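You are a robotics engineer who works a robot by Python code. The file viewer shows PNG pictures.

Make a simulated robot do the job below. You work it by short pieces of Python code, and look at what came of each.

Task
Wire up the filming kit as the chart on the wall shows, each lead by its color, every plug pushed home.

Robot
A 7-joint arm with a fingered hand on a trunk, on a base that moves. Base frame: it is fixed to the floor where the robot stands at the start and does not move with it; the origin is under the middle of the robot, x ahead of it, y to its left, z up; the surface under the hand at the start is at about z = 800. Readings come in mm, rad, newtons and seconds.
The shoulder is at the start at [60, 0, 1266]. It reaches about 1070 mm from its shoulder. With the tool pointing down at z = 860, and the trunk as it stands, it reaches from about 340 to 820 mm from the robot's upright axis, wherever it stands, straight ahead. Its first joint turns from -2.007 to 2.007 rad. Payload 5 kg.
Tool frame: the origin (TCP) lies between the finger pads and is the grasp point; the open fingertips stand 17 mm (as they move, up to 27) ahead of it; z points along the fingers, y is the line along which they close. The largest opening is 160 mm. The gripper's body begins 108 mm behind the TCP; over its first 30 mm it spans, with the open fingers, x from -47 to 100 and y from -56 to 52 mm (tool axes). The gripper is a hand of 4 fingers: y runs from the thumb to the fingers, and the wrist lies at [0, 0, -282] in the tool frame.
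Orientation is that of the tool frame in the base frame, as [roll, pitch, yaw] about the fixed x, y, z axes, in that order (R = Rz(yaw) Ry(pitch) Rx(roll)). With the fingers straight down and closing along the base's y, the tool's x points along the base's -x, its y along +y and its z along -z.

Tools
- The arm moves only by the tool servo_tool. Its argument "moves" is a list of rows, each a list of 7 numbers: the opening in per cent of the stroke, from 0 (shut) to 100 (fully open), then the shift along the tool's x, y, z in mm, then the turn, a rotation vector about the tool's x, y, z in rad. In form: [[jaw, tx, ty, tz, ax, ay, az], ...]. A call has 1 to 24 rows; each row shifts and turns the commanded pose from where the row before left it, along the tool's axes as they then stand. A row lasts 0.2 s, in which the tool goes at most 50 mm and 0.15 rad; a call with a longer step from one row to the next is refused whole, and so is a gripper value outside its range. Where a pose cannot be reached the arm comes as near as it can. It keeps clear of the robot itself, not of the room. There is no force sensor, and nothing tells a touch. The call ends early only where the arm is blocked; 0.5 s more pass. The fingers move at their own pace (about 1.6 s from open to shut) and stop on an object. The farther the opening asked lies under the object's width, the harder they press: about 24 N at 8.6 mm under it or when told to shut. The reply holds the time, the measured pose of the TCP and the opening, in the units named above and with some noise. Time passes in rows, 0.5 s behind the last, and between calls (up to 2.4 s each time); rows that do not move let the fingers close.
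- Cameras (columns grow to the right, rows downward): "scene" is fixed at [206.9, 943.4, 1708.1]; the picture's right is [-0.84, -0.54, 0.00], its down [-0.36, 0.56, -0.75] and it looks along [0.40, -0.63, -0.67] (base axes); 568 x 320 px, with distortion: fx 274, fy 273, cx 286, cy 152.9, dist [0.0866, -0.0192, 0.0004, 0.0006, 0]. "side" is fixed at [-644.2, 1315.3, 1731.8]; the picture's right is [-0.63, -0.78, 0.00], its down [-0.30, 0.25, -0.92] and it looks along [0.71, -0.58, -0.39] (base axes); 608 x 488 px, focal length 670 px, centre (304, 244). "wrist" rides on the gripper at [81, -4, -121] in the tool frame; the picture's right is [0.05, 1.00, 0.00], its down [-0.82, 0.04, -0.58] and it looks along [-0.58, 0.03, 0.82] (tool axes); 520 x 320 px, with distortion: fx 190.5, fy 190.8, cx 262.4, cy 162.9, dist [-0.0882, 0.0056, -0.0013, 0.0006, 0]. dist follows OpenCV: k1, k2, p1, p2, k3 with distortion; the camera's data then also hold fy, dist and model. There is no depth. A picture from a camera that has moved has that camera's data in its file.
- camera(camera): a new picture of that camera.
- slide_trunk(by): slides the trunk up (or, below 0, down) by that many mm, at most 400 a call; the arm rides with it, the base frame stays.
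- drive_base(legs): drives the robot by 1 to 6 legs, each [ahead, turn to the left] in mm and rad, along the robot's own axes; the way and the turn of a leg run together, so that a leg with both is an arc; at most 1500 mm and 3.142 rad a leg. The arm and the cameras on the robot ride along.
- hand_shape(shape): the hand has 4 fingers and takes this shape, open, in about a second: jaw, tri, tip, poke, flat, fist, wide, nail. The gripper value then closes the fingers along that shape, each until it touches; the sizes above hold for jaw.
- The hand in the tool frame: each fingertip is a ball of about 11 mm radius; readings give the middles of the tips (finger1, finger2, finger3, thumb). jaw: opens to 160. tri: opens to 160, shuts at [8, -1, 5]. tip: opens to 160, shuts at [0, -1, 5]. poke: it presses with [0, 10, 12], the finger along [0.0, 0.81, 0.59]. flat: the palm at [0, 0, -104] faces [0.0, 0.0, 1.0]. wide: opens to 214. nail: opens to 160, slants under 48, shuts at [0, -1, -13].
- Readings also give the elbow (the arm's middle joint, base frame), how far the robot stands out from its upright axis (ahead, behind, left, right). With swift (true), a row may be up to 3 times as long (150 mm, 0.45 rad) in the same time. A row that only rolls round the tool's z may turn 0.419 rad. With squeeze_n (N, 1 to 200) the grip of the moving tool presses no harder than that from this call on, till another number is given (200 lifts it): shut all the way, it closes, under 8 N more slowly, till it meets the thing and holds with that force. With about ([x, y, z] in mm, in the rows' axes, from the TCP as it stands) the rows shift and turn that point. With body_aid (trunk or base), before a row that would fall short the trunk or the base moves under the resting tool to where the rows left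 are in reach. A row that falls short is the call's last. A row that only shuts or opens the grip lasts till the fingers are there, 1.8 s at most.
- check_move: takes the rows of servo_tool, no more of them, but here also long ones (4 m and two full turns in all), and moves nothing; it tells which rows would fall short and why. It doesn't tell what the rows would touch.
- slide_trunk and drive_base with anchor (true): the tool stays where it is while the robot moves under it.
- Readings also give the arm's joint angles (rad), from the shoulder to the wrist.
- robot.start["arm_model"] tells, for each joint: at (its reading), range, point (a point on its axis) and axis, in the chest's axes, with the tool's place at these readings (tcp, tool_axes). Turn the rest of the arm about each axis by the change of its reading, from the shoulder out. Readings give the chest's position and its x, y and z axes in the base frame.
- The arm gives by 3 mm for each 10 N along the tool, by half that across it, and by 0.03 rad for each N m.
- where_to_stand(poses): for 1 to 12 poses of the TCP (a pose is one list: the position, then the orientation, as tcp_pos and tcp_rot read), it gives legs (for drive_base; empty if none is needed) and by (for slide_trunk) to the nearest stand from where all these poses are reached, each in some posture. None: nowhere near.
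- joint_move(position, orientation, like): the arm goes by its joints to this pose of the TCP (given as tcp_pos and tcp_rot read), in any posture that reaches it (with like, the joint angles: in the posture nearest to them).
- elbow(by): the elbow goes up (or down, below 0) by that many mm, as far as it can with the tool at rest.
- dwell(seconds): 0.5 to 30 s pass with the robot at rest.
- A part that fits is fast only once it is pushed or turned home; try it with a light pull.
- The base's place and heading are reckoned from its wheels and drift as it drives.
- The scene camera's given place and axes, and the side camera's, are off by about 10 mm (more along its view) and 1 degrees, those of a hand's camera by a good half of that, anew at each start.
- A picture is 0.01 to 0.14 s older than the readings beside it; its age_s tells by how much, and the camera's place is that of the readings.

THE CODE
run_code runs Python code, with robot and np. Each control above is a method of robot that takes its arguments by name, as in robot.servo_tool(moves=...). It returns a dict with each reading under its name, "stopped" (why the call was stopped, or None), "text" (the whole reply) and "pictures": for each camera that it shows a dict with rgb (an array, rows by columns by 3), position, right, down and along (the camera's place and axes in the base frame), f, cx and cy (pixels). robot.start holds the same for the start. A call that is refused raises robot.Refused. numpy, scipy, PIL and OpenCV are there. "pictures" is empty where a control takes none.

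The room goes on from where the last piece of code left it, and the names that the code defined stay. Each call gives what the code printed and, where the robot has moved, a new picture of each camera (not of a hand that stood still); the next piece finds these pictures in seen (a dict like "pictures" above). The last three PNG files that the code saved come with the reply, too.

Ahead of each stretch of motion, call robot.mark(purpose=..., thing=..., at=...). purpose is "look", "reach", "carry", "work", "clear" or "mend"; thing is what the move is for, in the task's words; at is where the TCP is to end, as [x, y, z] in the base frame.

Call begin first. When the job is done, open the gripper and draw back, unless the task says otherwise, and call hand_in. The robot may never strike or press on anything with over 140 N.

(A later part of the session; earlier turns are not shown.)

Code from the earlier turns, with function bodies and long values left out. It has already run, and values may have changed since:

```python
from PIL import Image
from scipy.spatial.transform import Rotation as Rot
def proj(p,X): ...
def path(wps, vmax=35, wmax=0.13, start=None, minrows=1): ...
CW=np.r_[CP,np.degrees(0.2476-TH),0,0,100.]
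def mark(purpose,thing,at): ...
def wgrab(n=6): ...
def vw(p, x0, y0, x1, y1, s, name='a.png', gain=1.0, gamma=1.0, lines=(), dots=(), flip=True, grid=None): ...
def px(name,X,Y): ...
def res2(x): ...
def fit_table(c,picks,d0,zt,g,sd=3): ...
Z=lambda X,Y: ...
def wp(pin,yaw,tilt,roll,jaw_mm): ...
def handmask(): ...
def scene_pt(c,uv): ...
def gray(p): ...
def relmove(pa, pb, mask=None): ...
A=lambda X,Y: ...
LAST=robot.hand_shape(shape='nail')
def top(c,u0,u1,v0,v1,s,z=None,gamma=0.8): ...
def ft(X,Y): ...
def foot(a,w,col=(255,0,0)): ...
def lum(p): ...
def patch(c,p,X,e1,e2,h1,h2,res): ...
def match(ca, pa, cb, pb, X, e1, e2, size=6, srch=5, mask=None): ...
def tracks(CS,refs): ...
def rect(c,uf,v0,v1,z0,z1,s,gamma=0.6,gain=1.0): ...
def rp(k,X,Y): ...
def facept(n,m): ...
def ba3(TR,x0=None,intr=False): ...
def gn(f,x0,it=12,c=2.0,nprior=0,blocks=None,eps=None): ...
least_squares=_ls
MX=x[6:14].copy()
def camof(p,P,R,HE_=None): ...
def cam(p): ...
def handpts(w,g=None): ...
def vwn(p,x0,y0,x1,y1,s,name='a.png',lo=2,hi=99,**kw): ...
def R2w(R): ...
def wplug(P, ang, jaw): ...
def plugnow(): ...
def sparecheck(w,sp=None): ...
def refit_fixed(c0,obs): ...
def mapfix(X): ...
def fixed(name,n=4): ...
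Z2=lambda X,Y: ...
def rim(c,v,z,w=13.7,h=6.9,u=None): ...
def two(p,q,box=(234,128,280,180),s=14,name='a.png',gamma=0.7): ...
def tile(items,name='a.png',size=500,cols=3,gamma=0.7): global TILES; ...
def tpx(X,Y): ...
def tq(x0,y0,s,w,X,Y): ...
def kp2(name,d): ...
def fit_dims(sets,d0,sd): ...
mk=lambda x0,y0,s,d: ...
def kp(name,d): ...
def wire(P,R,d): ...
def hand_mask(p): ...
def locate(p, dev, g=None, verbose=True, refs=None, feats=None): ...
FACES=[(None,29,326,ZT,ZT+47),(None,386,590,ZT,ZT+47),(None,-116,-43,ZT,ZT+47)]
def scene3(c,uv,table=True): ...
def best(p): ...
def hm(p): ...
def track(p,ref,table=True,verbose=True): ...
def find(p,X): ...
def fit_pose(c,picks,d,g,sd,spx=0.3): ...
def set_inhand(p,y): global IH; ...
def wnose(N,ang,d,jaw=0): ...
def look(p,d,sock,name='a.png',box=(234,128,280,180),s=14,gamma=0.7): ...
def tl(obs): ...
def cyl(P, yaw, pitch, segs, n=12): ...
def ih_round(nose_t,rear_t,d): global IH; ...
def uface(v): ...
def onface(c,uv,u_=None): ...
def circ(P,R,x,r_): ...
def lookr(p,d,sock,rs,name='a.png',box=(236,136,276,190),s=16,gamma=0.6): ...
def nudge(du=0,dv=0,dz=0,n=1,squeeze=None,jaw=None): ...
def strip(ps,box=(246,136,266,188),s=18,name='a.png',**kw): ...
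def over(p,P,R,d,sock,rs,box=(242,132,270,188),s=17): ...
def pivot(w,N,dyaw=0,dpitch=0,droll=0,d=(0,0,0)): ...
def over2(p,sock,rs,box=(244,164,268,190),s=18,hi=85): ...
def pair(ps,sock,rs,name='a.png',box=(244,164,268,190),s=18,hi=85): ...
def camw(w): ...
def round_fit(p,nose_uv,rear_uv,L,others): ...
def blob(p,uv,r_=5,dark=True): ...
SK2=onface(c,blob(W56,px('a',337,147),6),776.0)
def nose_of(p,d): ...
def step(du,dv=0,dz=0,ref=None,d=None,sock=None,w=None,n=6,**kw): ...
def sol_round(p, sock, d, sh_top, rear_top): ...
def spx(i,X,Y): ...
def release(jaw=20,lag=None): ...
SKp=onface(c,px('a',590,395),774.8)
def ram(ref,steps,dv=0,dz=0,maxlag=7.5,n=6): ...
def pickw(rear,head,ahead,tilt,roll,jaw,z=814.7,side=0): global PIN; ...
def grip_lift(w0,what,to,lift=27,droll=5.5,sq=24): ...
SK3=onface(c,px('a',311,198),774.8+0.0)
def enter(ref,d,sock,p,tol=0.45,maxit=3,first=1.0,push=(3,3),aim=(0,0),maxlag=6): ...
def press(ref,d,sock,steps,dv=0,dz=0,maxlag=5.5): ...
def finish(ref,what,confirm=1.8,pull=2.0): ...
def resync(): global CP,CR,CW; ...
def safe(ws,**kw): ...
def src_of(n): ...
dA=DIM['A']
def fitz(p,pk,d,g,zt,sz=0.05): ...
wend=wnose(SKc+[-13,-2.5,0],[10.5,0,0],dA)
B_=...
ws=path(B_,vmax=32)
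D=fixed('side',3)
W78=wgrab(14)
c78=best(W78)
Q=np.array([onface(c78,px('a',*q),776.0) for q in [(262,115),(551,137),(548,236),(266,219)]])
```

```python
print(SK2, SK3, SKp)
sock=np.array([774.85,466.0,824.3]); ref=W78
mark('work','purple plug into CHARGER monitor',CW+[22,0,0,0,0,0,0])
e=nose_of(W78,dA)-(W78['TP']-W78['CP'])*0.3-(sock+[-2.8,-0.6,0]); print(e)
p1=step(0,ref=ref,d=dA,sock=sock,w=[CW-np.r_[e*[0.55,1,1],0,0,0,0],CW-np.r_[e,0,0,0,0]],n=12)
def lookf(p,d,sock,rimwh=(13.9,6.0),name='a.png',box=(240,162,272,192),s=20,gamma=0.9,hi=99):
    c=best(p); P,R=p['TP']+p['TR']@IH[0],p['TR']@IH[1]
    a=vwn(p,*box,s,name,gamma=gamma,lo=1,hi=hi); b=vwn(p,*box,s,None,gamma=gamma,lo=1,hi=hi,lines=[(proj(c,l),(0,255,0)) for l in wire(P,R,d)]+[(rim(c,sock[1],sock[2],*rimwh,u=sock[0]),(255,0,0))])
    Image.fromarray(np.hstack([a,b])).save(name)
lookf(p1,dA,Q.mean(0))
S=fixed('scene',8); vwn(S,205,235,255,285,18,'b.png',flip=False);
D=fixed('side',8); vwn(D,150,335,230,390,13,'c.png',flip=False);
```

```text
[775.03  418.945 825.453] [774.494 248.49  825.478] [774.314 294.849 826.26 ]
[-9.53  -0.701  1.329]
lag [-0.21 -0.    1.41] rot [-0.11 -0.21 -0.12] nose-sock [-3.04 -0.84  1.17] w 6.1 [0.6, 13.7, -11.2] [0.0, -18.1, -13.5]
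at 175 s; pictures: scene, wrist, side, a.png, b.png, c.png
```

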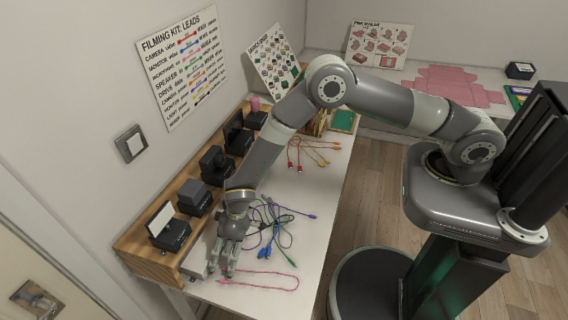

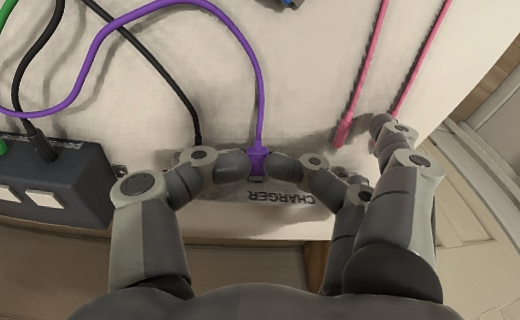

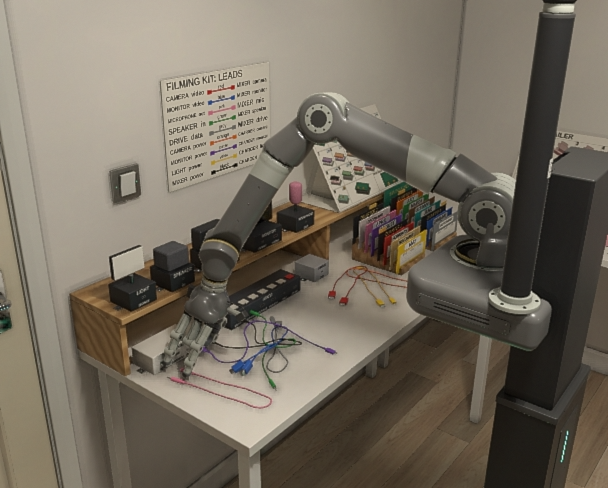

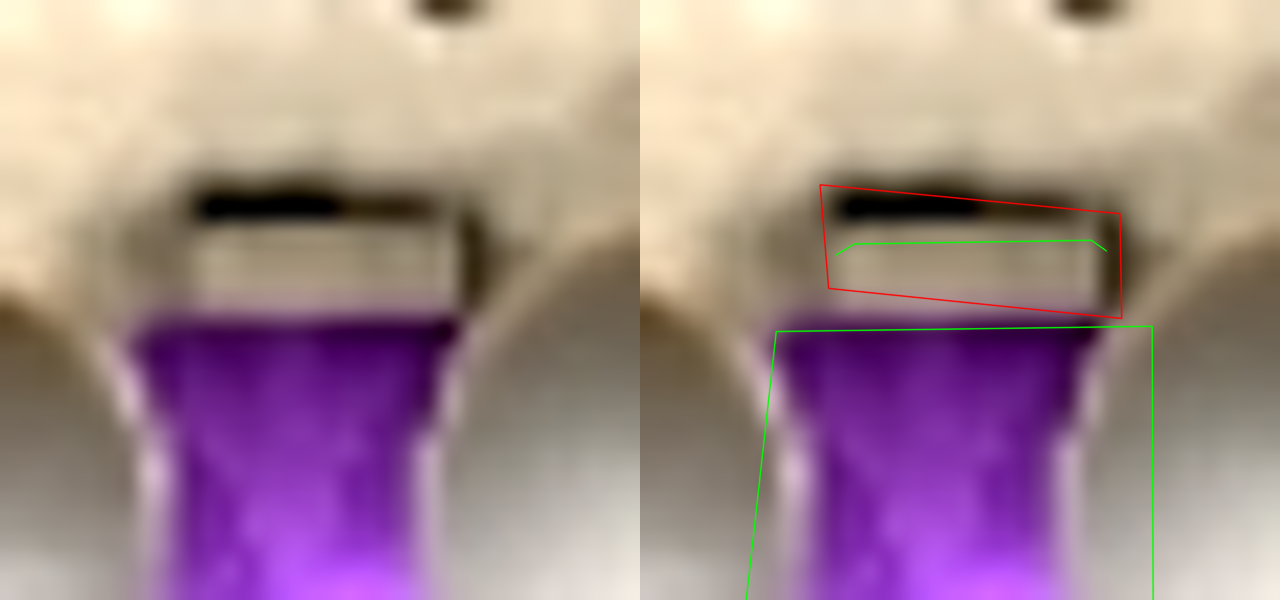

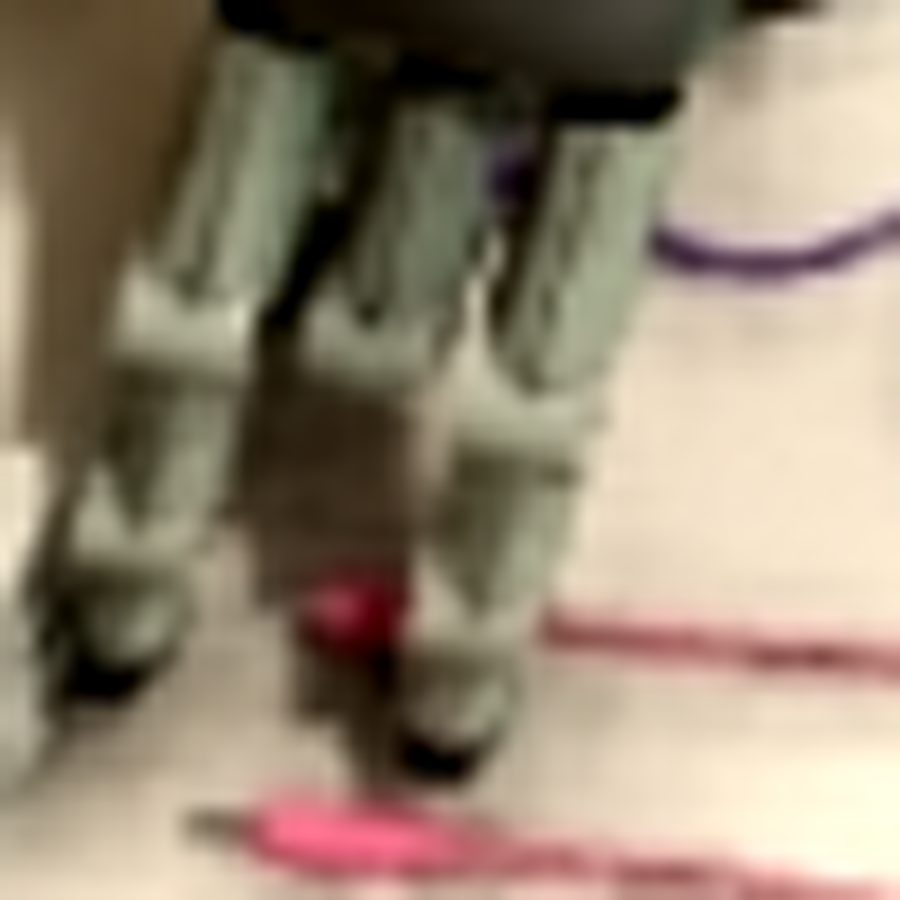

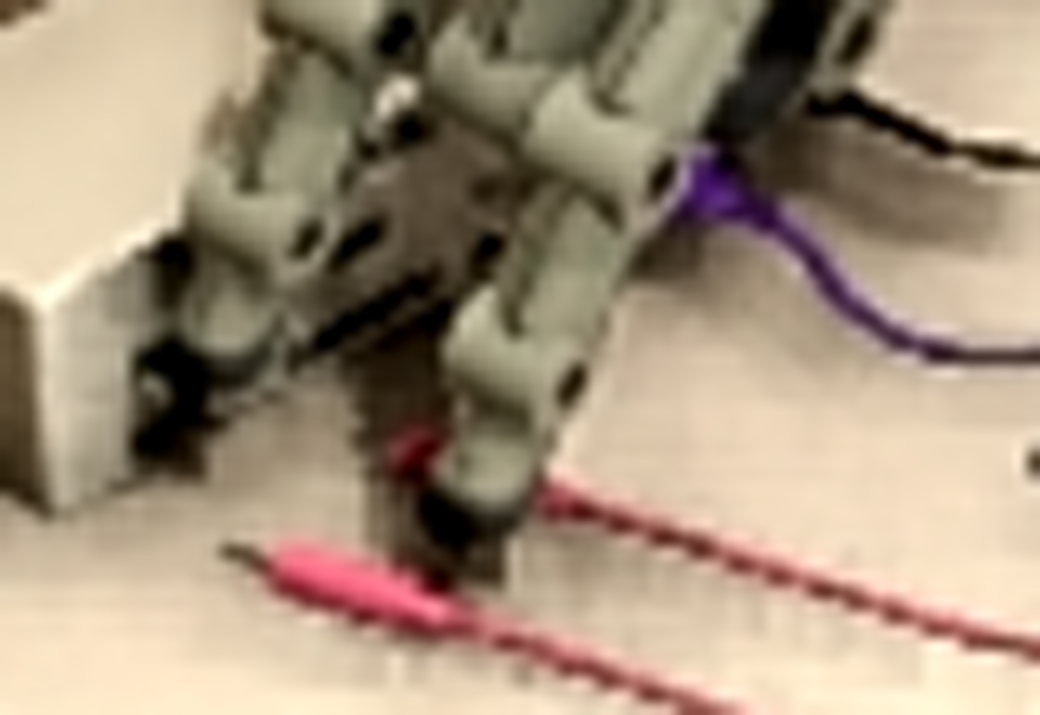

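```python
def renose(p,d,X,Y,name='a',w=0.75):
    # turn the in-hand model about the nails so that its nose's top edge lies where the picture shows it
    global IH
    c=best(p); uv=px(name,X,Y); TP,TR=p['TP'],p['TR']
    def f(y,ret=False):
        Q=Rot.from_rotvec([0,y[0],y[1]]).as_matrix(); N=np.array([0,-3,-3.3]); P=N+Q@(IH[0]-N)+y[2:5]; R=Q@IH[1]
        if ret: return P,R
        return np.r_[y[:2]/0.02,y[2:5]/0.4,(proj(c,TP+TR@(P+R@kp('nct',d)))-uv)/0.1]
    o=least_squares(f,np.zeros(5)); IH=f(o.x,True); print('renose',np.degrees(o.x[:2]).round(2),o.x[2:].round(2))
renose(p1,dA,328,228); print(nose_of(p1,dA)-sock)
p2=step(2.4,0.4,-1.6,ref,dA,sock,n=12); lookf(p2,dA,Q.mean(0))
```

```text
renose [-0.83 -0.29] [-0.23  0.08 -0.2 ]
[-2.888 -0.655  1.793]
lag [-1.1  -0.17  2.56] rot [-0.22 -0.23 -0.23] nose-sock [-1.38 -0.47  1.36] w 6.1 [0.6, 13.7, -11.2] [0.0, -18.1, -13.5]
at 176 s; pictures: scene, wrist, side, a.png
```

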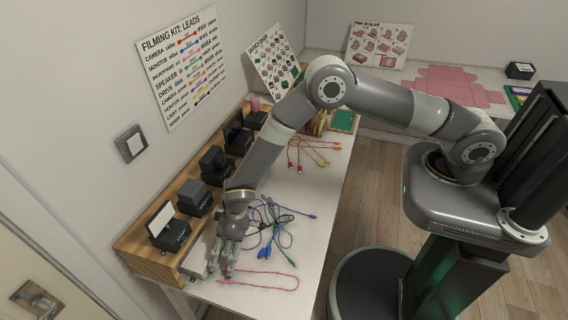

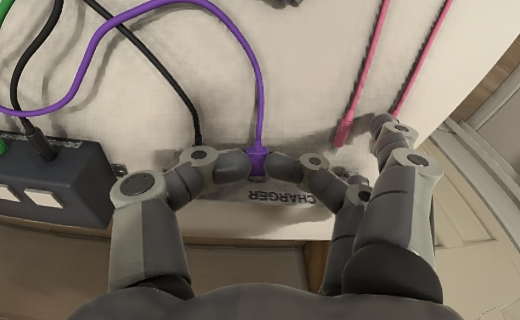

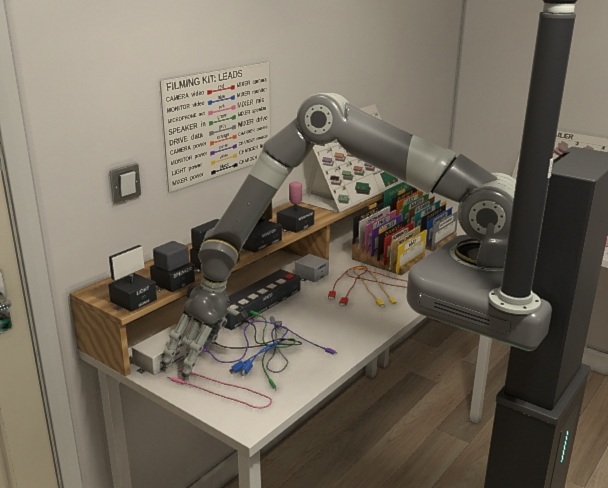

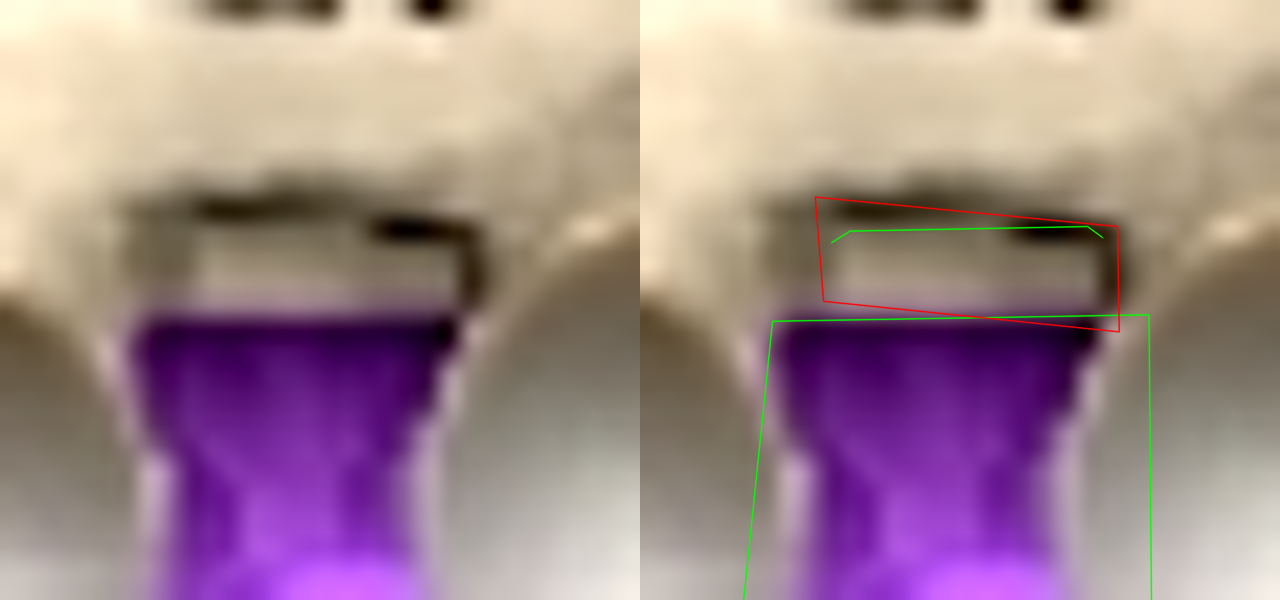

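```python
Q=np.array([onface(c78,uv,774.8) for uv in [(260.4,187.75),(245.95,186.65),(246.1,181.7),(260.2,182.55)]]); sock=Q.mean(0); print(sock)
FACES[1]=(774.8,)+FACES[1][1:]
p3=step(3.0,0.5,1.2,ref,dA,sock,n=12); lookf(p3,dA,sock)
```

```text
[773.648 465.728 824.983]
lag [-2.98 -0.38  1.38] rot [-0.25 -0.16 -0.29] nose-sock [0.95 0.06 0.66] w 6.1 [0.6, 13.7, -11.2] [0.0, -18.1, -13.5]
at 176 s; pictures: scene, wrist, side, a.png
```

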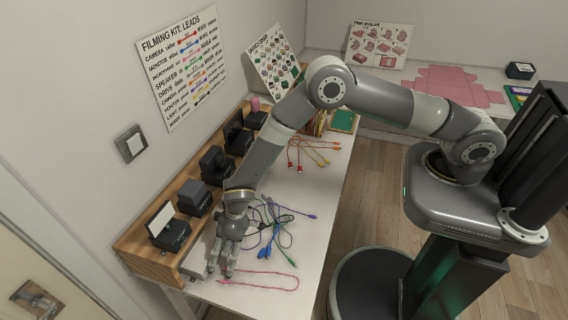

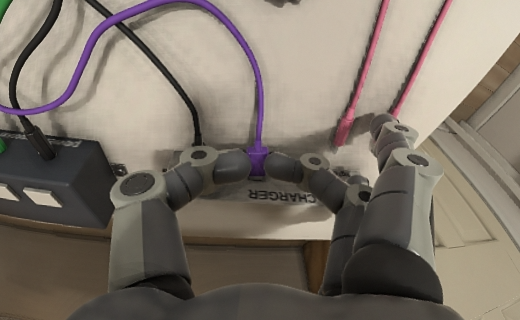

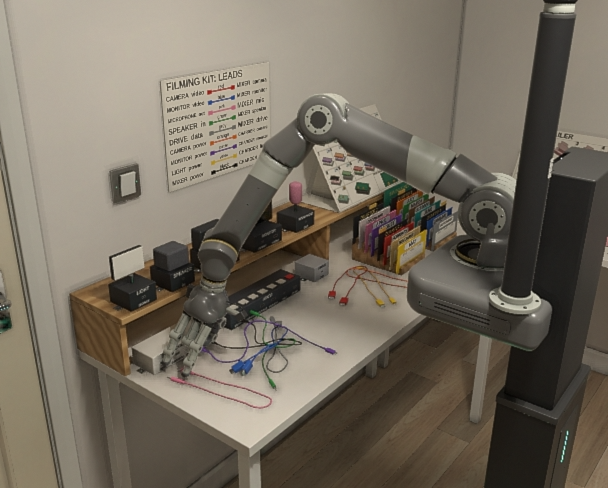

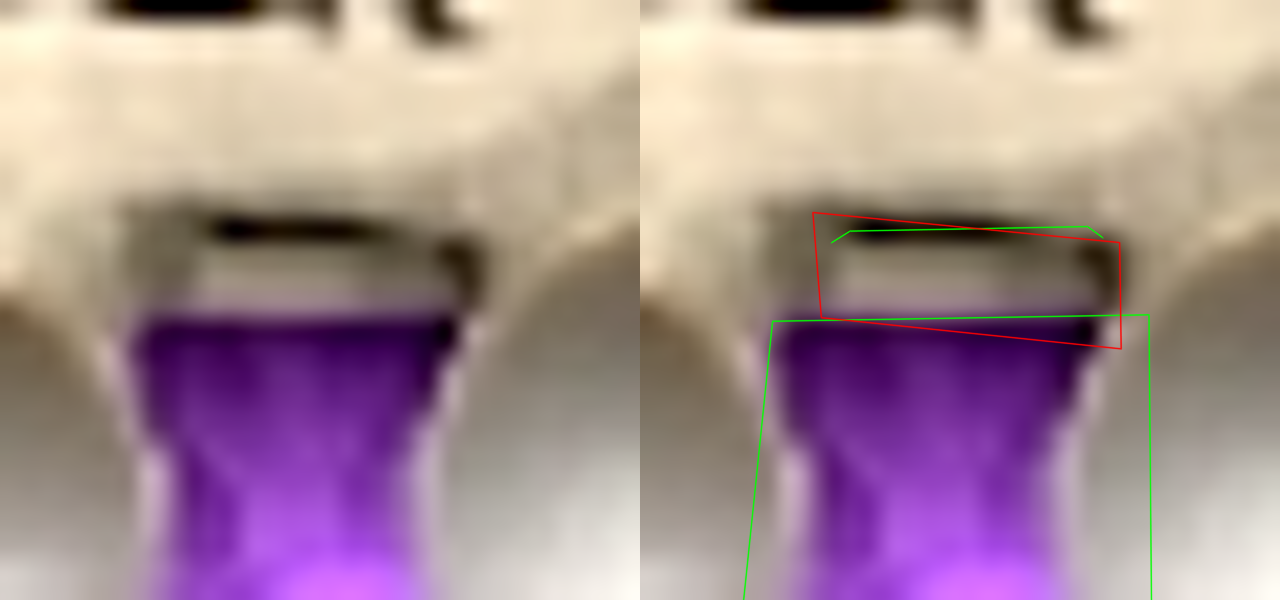

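```python
p4=step(2.5,2.0,0.3,ref,dA,sock,n=12)
strip([p2,p3,p4],box=(240,140,272,190),s=14,gamma=0.9,hi=99)
```

```text
lag [-4.84 -2.25  0.96] rot [-0.34 -0.03 -0.4 ] nose-sock [1.6  0.16 0.48] w 6.1 [0.6, 13.7, -11.2] [0.0, -18.1, -13.5]
at 177 s; pictures: scene, wrist, side, a.png
```

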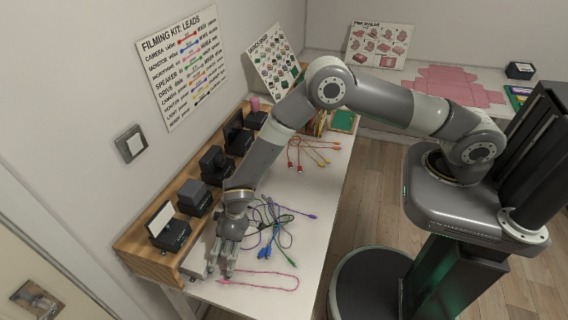

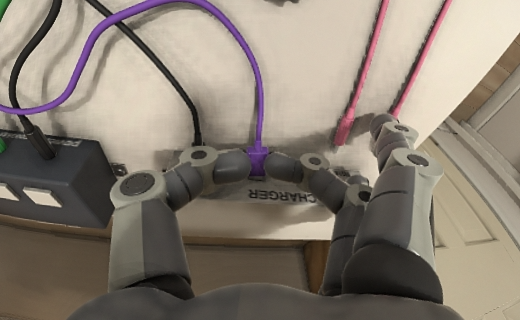

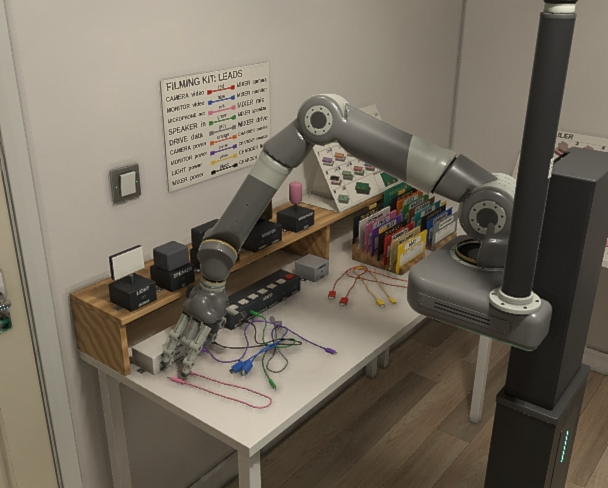

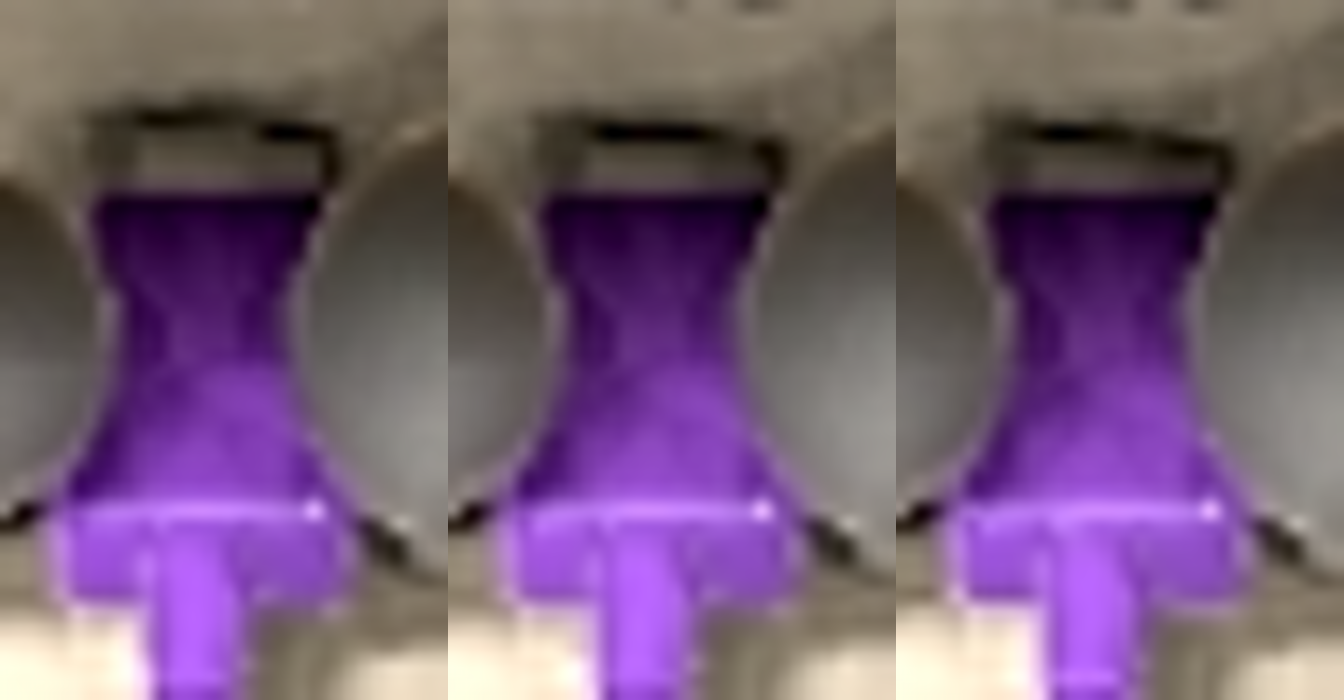

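```python
w0=CW+[-3.6,-1.4,0.4,0,0,0,0]
p5=step(0,ref=ref,d=dA,sock=sock,w=[w0],n=4)
p6=step(0,ref=ref,d=dA,sock=sock,w=[w0,w0,w0+[0,1,0,0,0,0,0],w0+[0,2.2,0,0,0,0,0],w0+[0,3.4,0,0,0,0,0],w0+[0,4.2,0,0,0,0,0]],n=12,squeeze=7)
print(LAST['fingertips'])
strip([p4,p5,p6],box=(238,140,272,190),s=14,gamma=0.9,hi=99)
```

```text
lag [-1.35 -0.89  0.74] rot [-0.26 -0.13 -0.34] nose-sock [1.48 0.13 0.7 ] w 6.0 [0.6, 13.7, -11.2] [0.0, -18.1, -13.5]
lag [-0.32 -3.76  0.83] rot [-0.36 -0.07 -0.47] nose-sock [2.52 1.42 0.76] w 7.0 [-0.1, 12.7, -10.3] [0.3, -19.2, -13.3]
[[30.1, 93.9, 4.7], [-0.1, 12.7, -10.3], [-29.6, 94.3, 5.0], [0.3, -19.2, -13.3]]
at 178 s; pictures: scene, wrist, side, a.png
```

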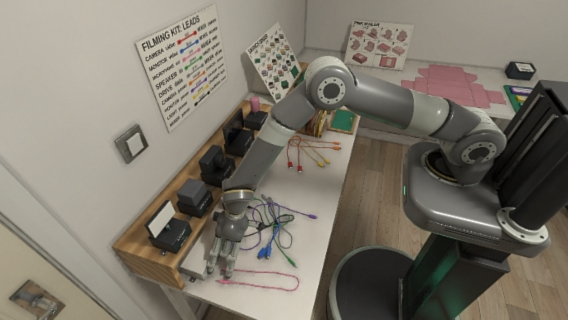

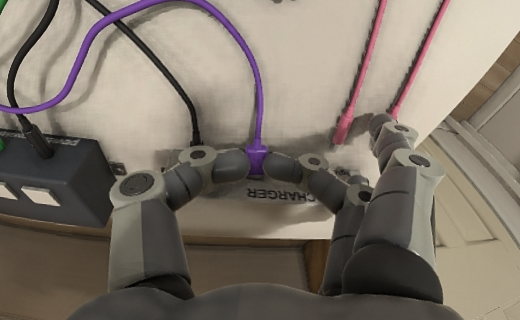

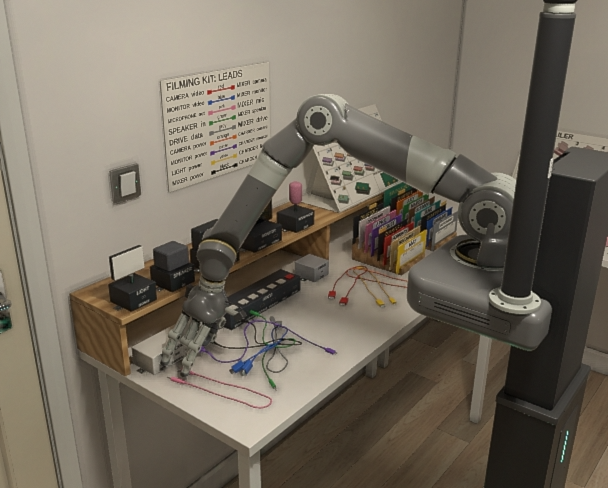

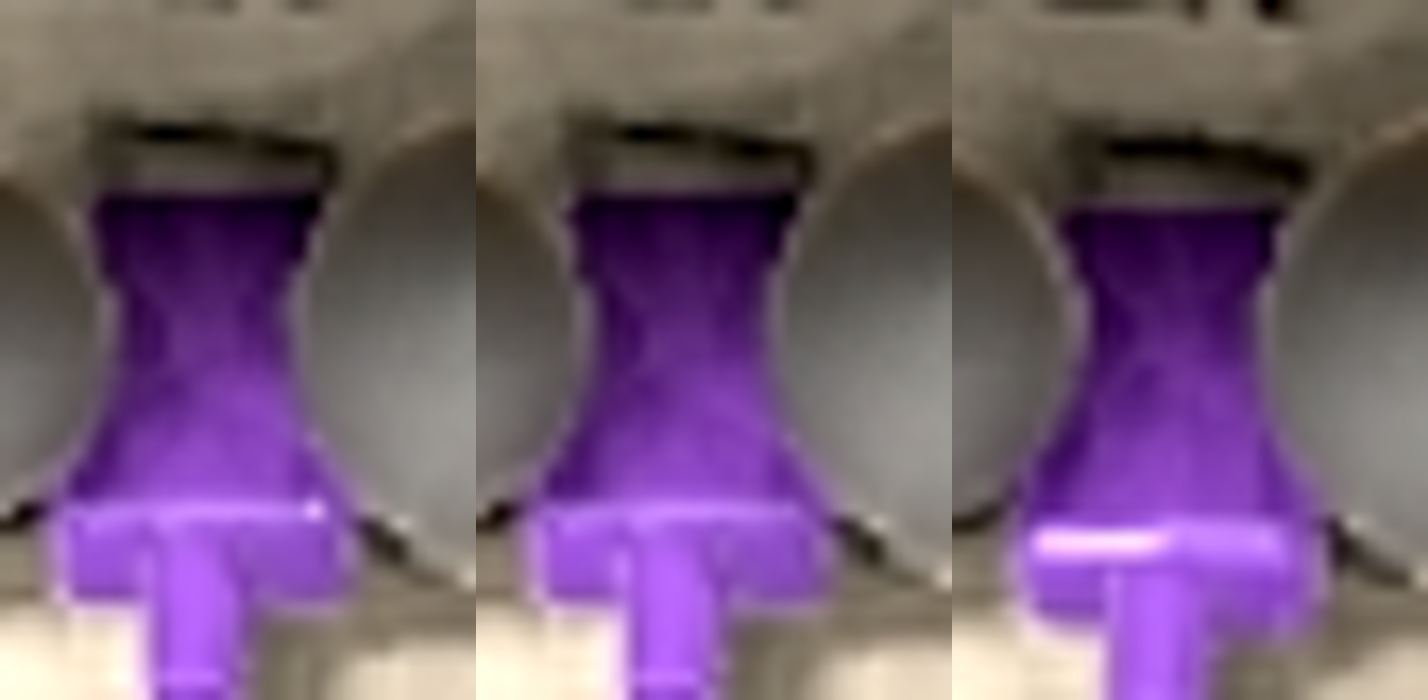

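```python
for p in (p1,p2,p3,p4,p5,p6): print((p['tcp']-p['CP']).round(2),(p['TP']-p['CP']).round(2),np.degrees(Rot.from_matrix(p['R']@p['CR'].T).as_rotvec()).round(2),p['TP'].round(2))
p6b=wgrab(12); track(p6b,ref)
a=vw(p5,150,110,420,230,4.6,None,gamma=0.8); b=vw(p6b,150,110,420,230,4.6,None,gamma=0.8); Image.fromarray(np.vstack([a,b])).save('a.png')
S=fixed('scene',8); vwn(S,205,235,255,285,18,'b.png',flip=False);
D=fixed('side',8); vwn(D,150,335,230,390,13,'c.png',flip=False);
```

```text
[-1.25  2.02  2.67] [-0.21 -0.    1.41] [-0.06 -0.24 -0.09] [746.66 463.76 822.63]
[-1.92 -0.22  3.07] [-1.1  -0.17  2.56] [-0.17 -0.26 -0.23] [748.17 463.99 822.19]
[-3.6   0.51  3.57] [-2.98 -0.38  1.38] [-0.18 -0.2  -0.35] [749.29 464.28 822.21]
[-5.55 -1.31  3.17] [-4.84 -2.25  0.96] [-0.26 -0.04 -0.42] [749.93 464.41 822.09]
[-1.97 -0.01  2.87] [-1.35 -0.89  0.74] [-0.24 -0.15 -0.3 ] [749.81 464.37 822.26]
[-0.2  -1.03  1.47] [-0.32 -3.76  0.83] [-0.31 -0.11 -0.6 ] [750.85 465.71 822.35]
track [-0.32 -3.76  0.83] [-0.36 -0.07 -0.47] sd [0.14 0.08 0.11] n 23 9 res 0.1
at 178 s; pictures: a.png, b.png, c.png
```

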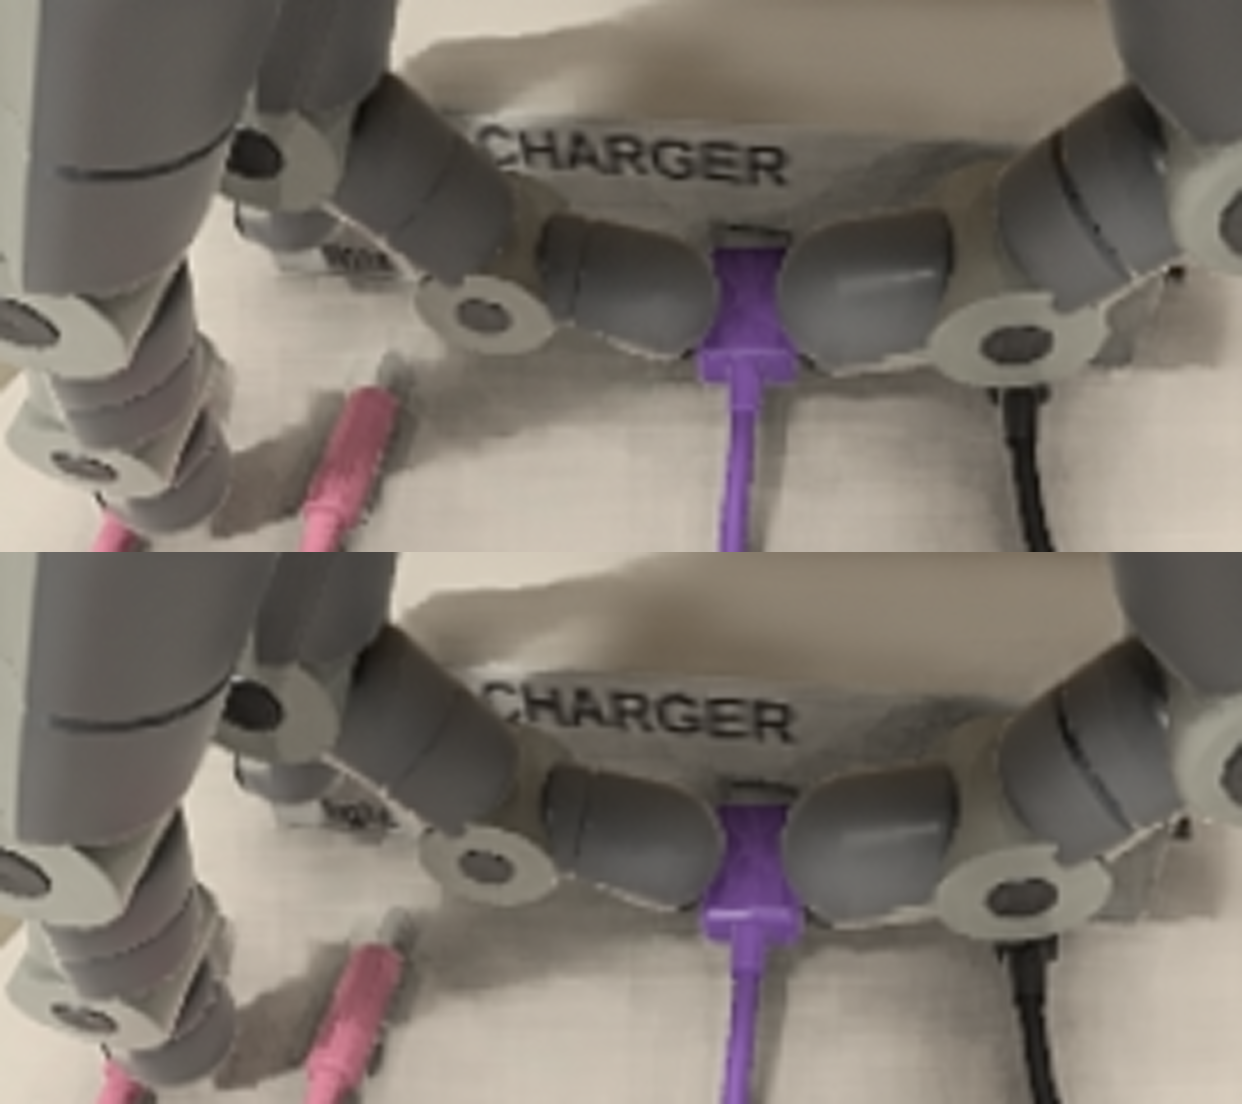

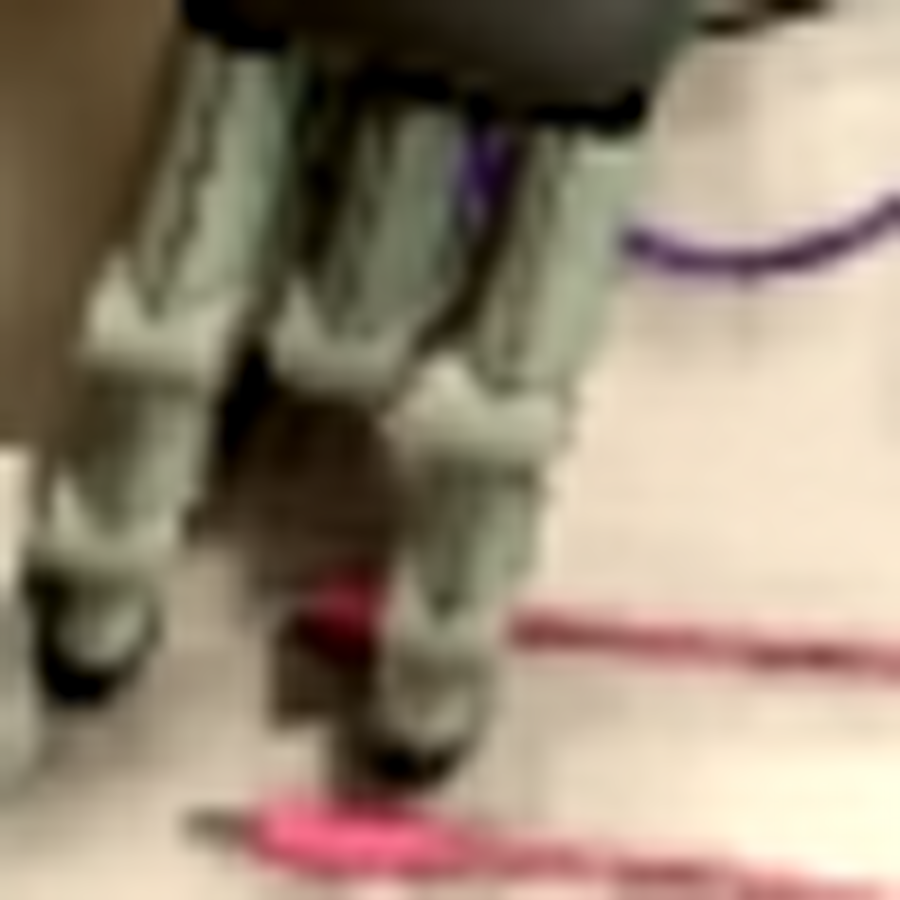

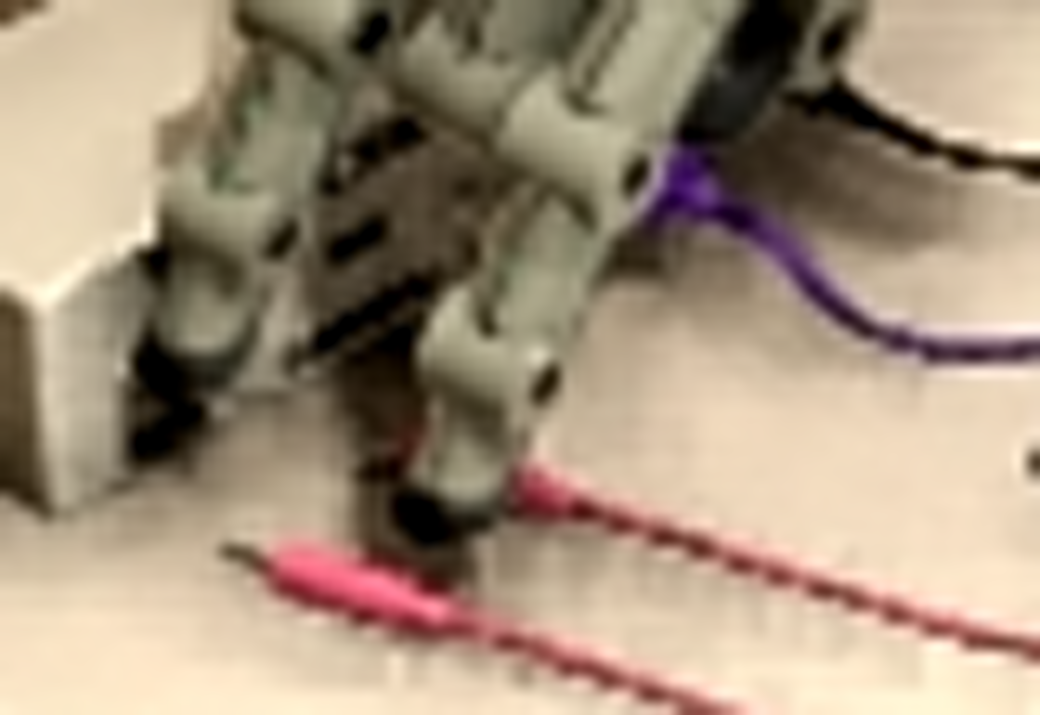

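```python
w0=CW+[0,-2.8,0.8,0,0,0,0]; b=np.array([-np.cos(.14),-np.sin(.14),0,0,0,0,0])
p7=step(0,ref=ref,d=dA,sock=sock,w=[w0,w0,w0,w0+1*b,w0+2.2*b,w0+3.2*b],n=12,squeeze=2.5)
print(LAST['fingertips'],(p7['tcp']-p7['CP']).round(2))
strip([p5,p6,p7],box=(238,140,272,190),s=14,gamma=0.9,hi=99)
```

```text
lag [ 1.12 -0.92  0.51] rot [-0.07 -0.12 -0.02] nose-sock [0.78 1.19 1.28] w 7.7 [0.4, 14.3, -11.4] [0.3, -19.2, -13.3]
[[29.7, 111.5, -5.3], [0.4, 14.3, -11.4], [-29.7, 111.6, -4.4], [0.3, -19.2, -13.3]] [1.07 1.12 1.97]
at 180 s; pictures: scene, wrist, side, a.png
```

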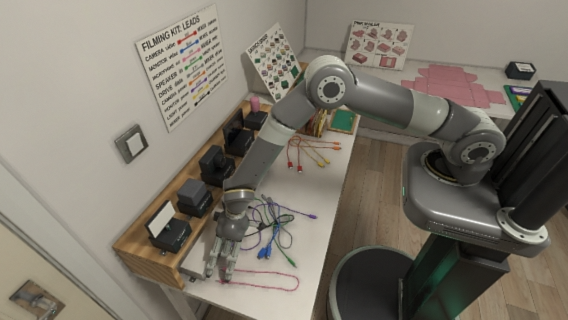

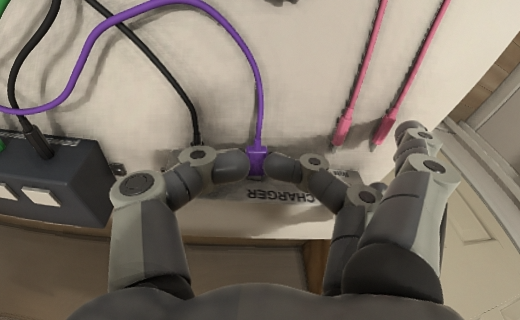

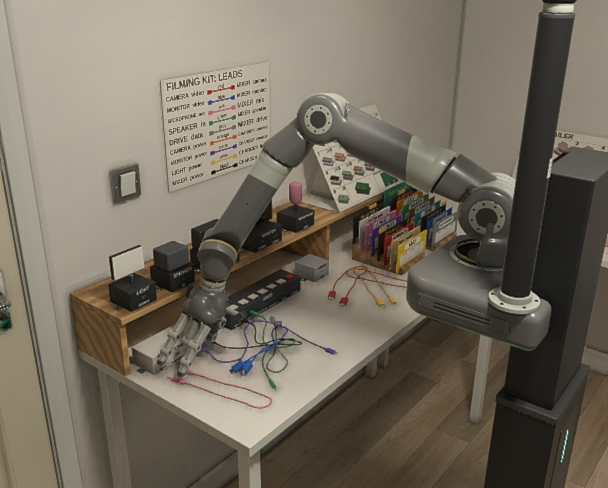

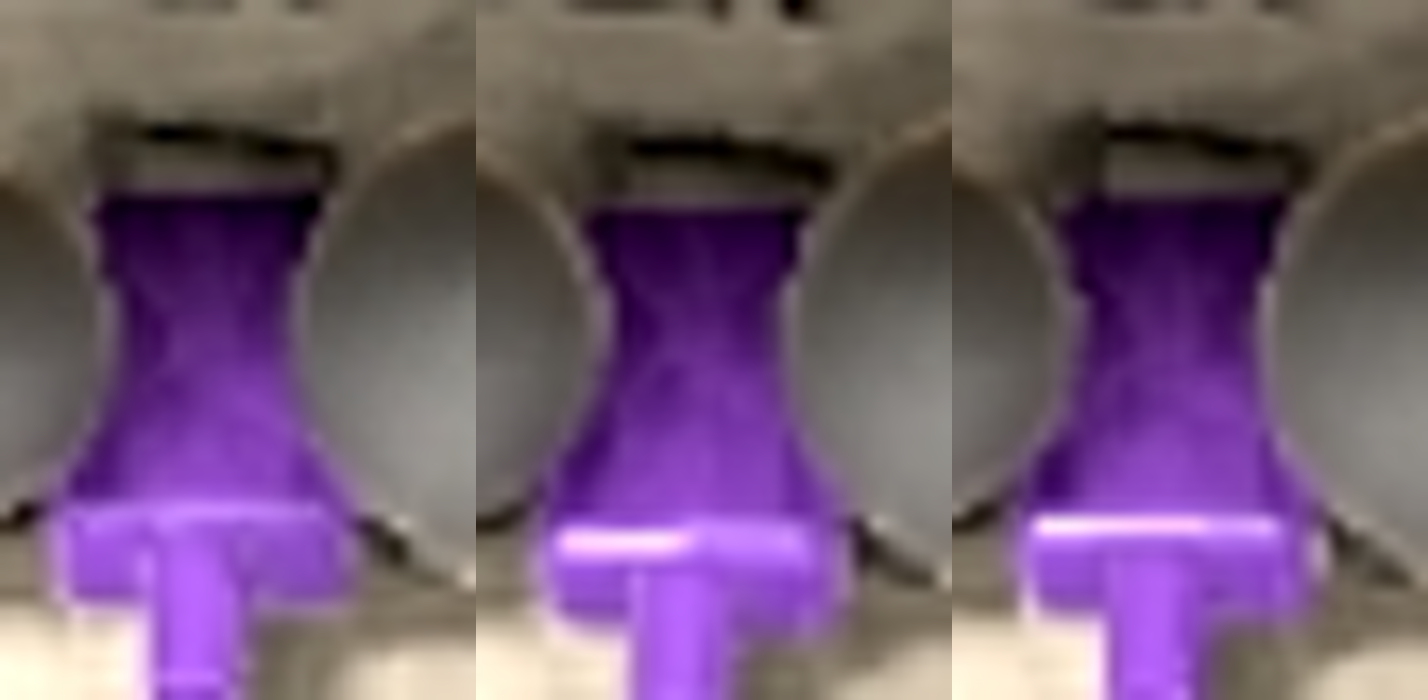

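```python
w0=CW.copy()
p8=step(0,ref=ref,d=dA,sock=sock,w=[w0+1.2*b,w0+2.6*b+[0,0.2,0,0,0,0,0],w0+4*b+[0,0.4,0,0,0,0,0]],n=12)
print(LAST['fingertips'],(p8['tcp']-p8['CP']).round(2))
strip([p6,p7,p8],box=(238,140,272,190),s=14,gamma=0.9,hi=99)
```

```text
lag [ 1.85 -0.48  0.27] rot [-0.06 -0.08  0.04] nose-sock [-2.45  1.5   1.01] w 8.0 [0.4, 14.3, -11.4] [0.3, -19.2, -13.3]
[[30.6, 113.5, -6.3], [0.4, 14.3, -11.4], [-30.2, 113.1, -4.7], [0.3, -19.2, -13.3]] [1.85 1.3  1.37]
at 181 s; pictures: scene, wrist, side, a.png
```

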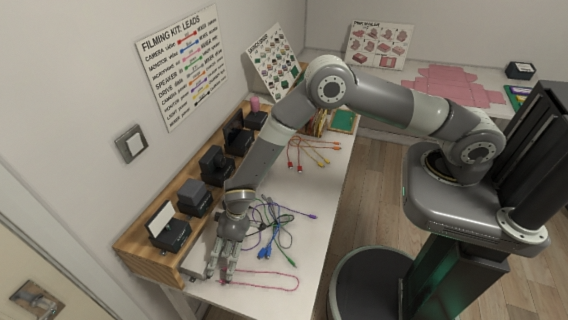

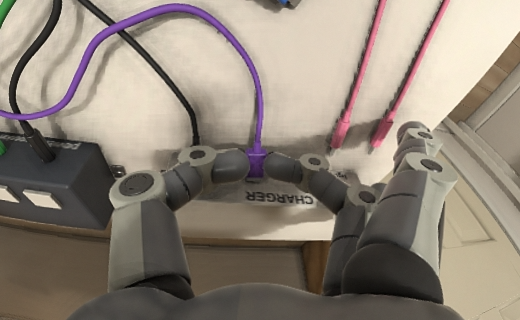

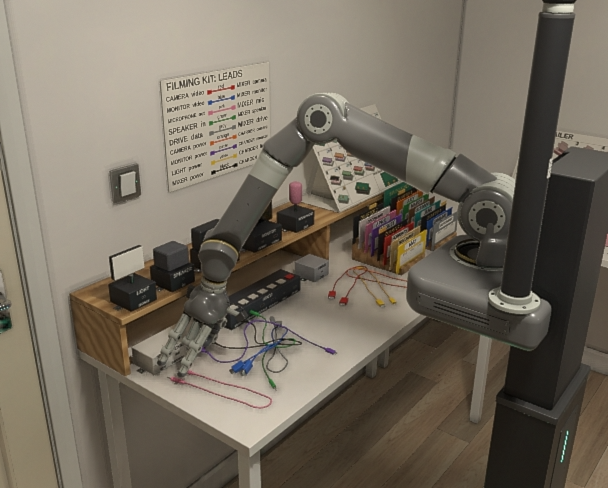

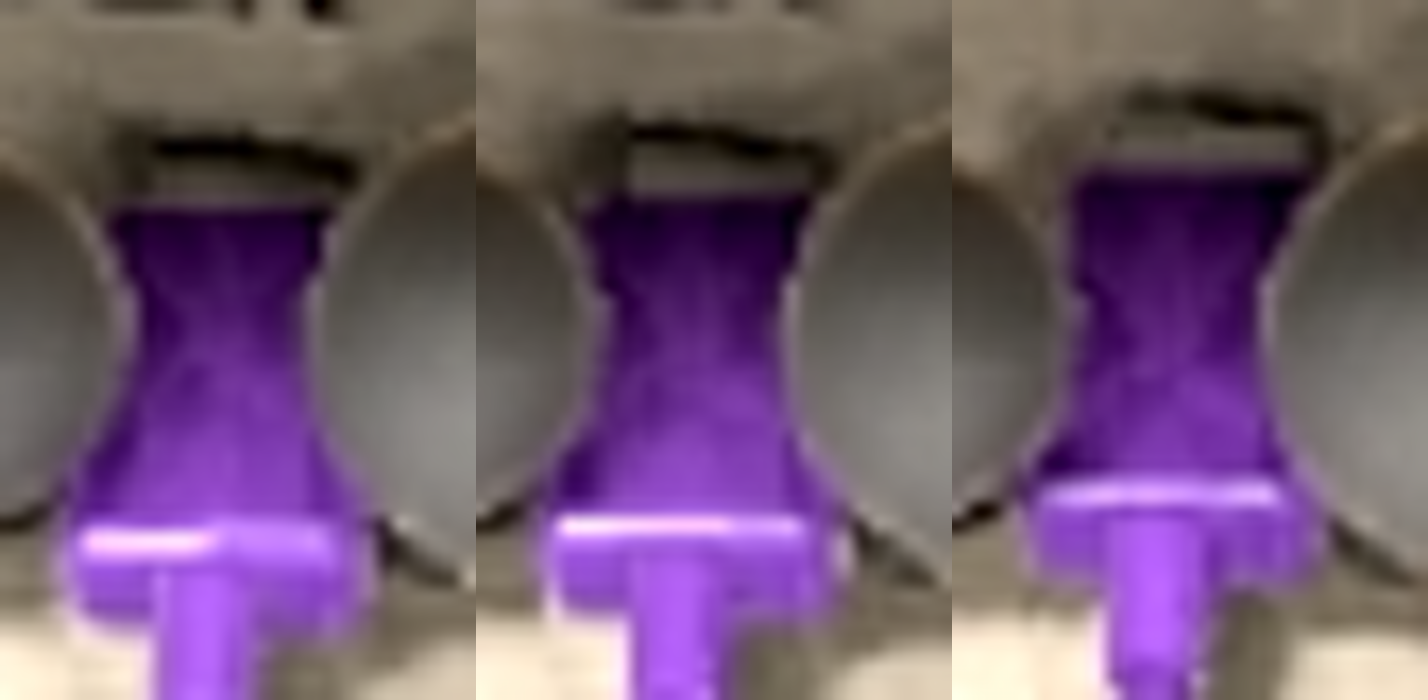

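```python
w0=CW+[2.0,0,0,0,0,0,0]
p9=step(0,ref=ref,d=dA,sock=sock,w=[w0+[0,1,0,0,0,0,0],w0+[0,2.2,0,0,0,0,0],w0+[0,3.4,0,0,0,0,0],w0+[0,4.5,0,0,0,0,0]],n=12)
print(LAST['fingertips'],(p9['tcp']-p9['CP']).round(2))
strip([p7,p8,p9],box=(236,140,270,190),s=14,gamma=0.9,hi=99)
```

```text
lag [-0.3  -2.55 -0.18] rot [-0.09 -0.09 -0.21] nose-sock [-2.6   3.82  0.57] w 8.4 [-0.3, 14.0, -12.3] [-0.3, -20.7, -12.7]
[[30.6, 113.5, -6.3], [-0.3, 14.0, -12.3], [-30.2, 113.1, -4.7], [-0.3, -20.7, -12.7]] [ 0.86 -0.66  1.17]
at 182 s; pictures: scene, wrist, side, a.png
```

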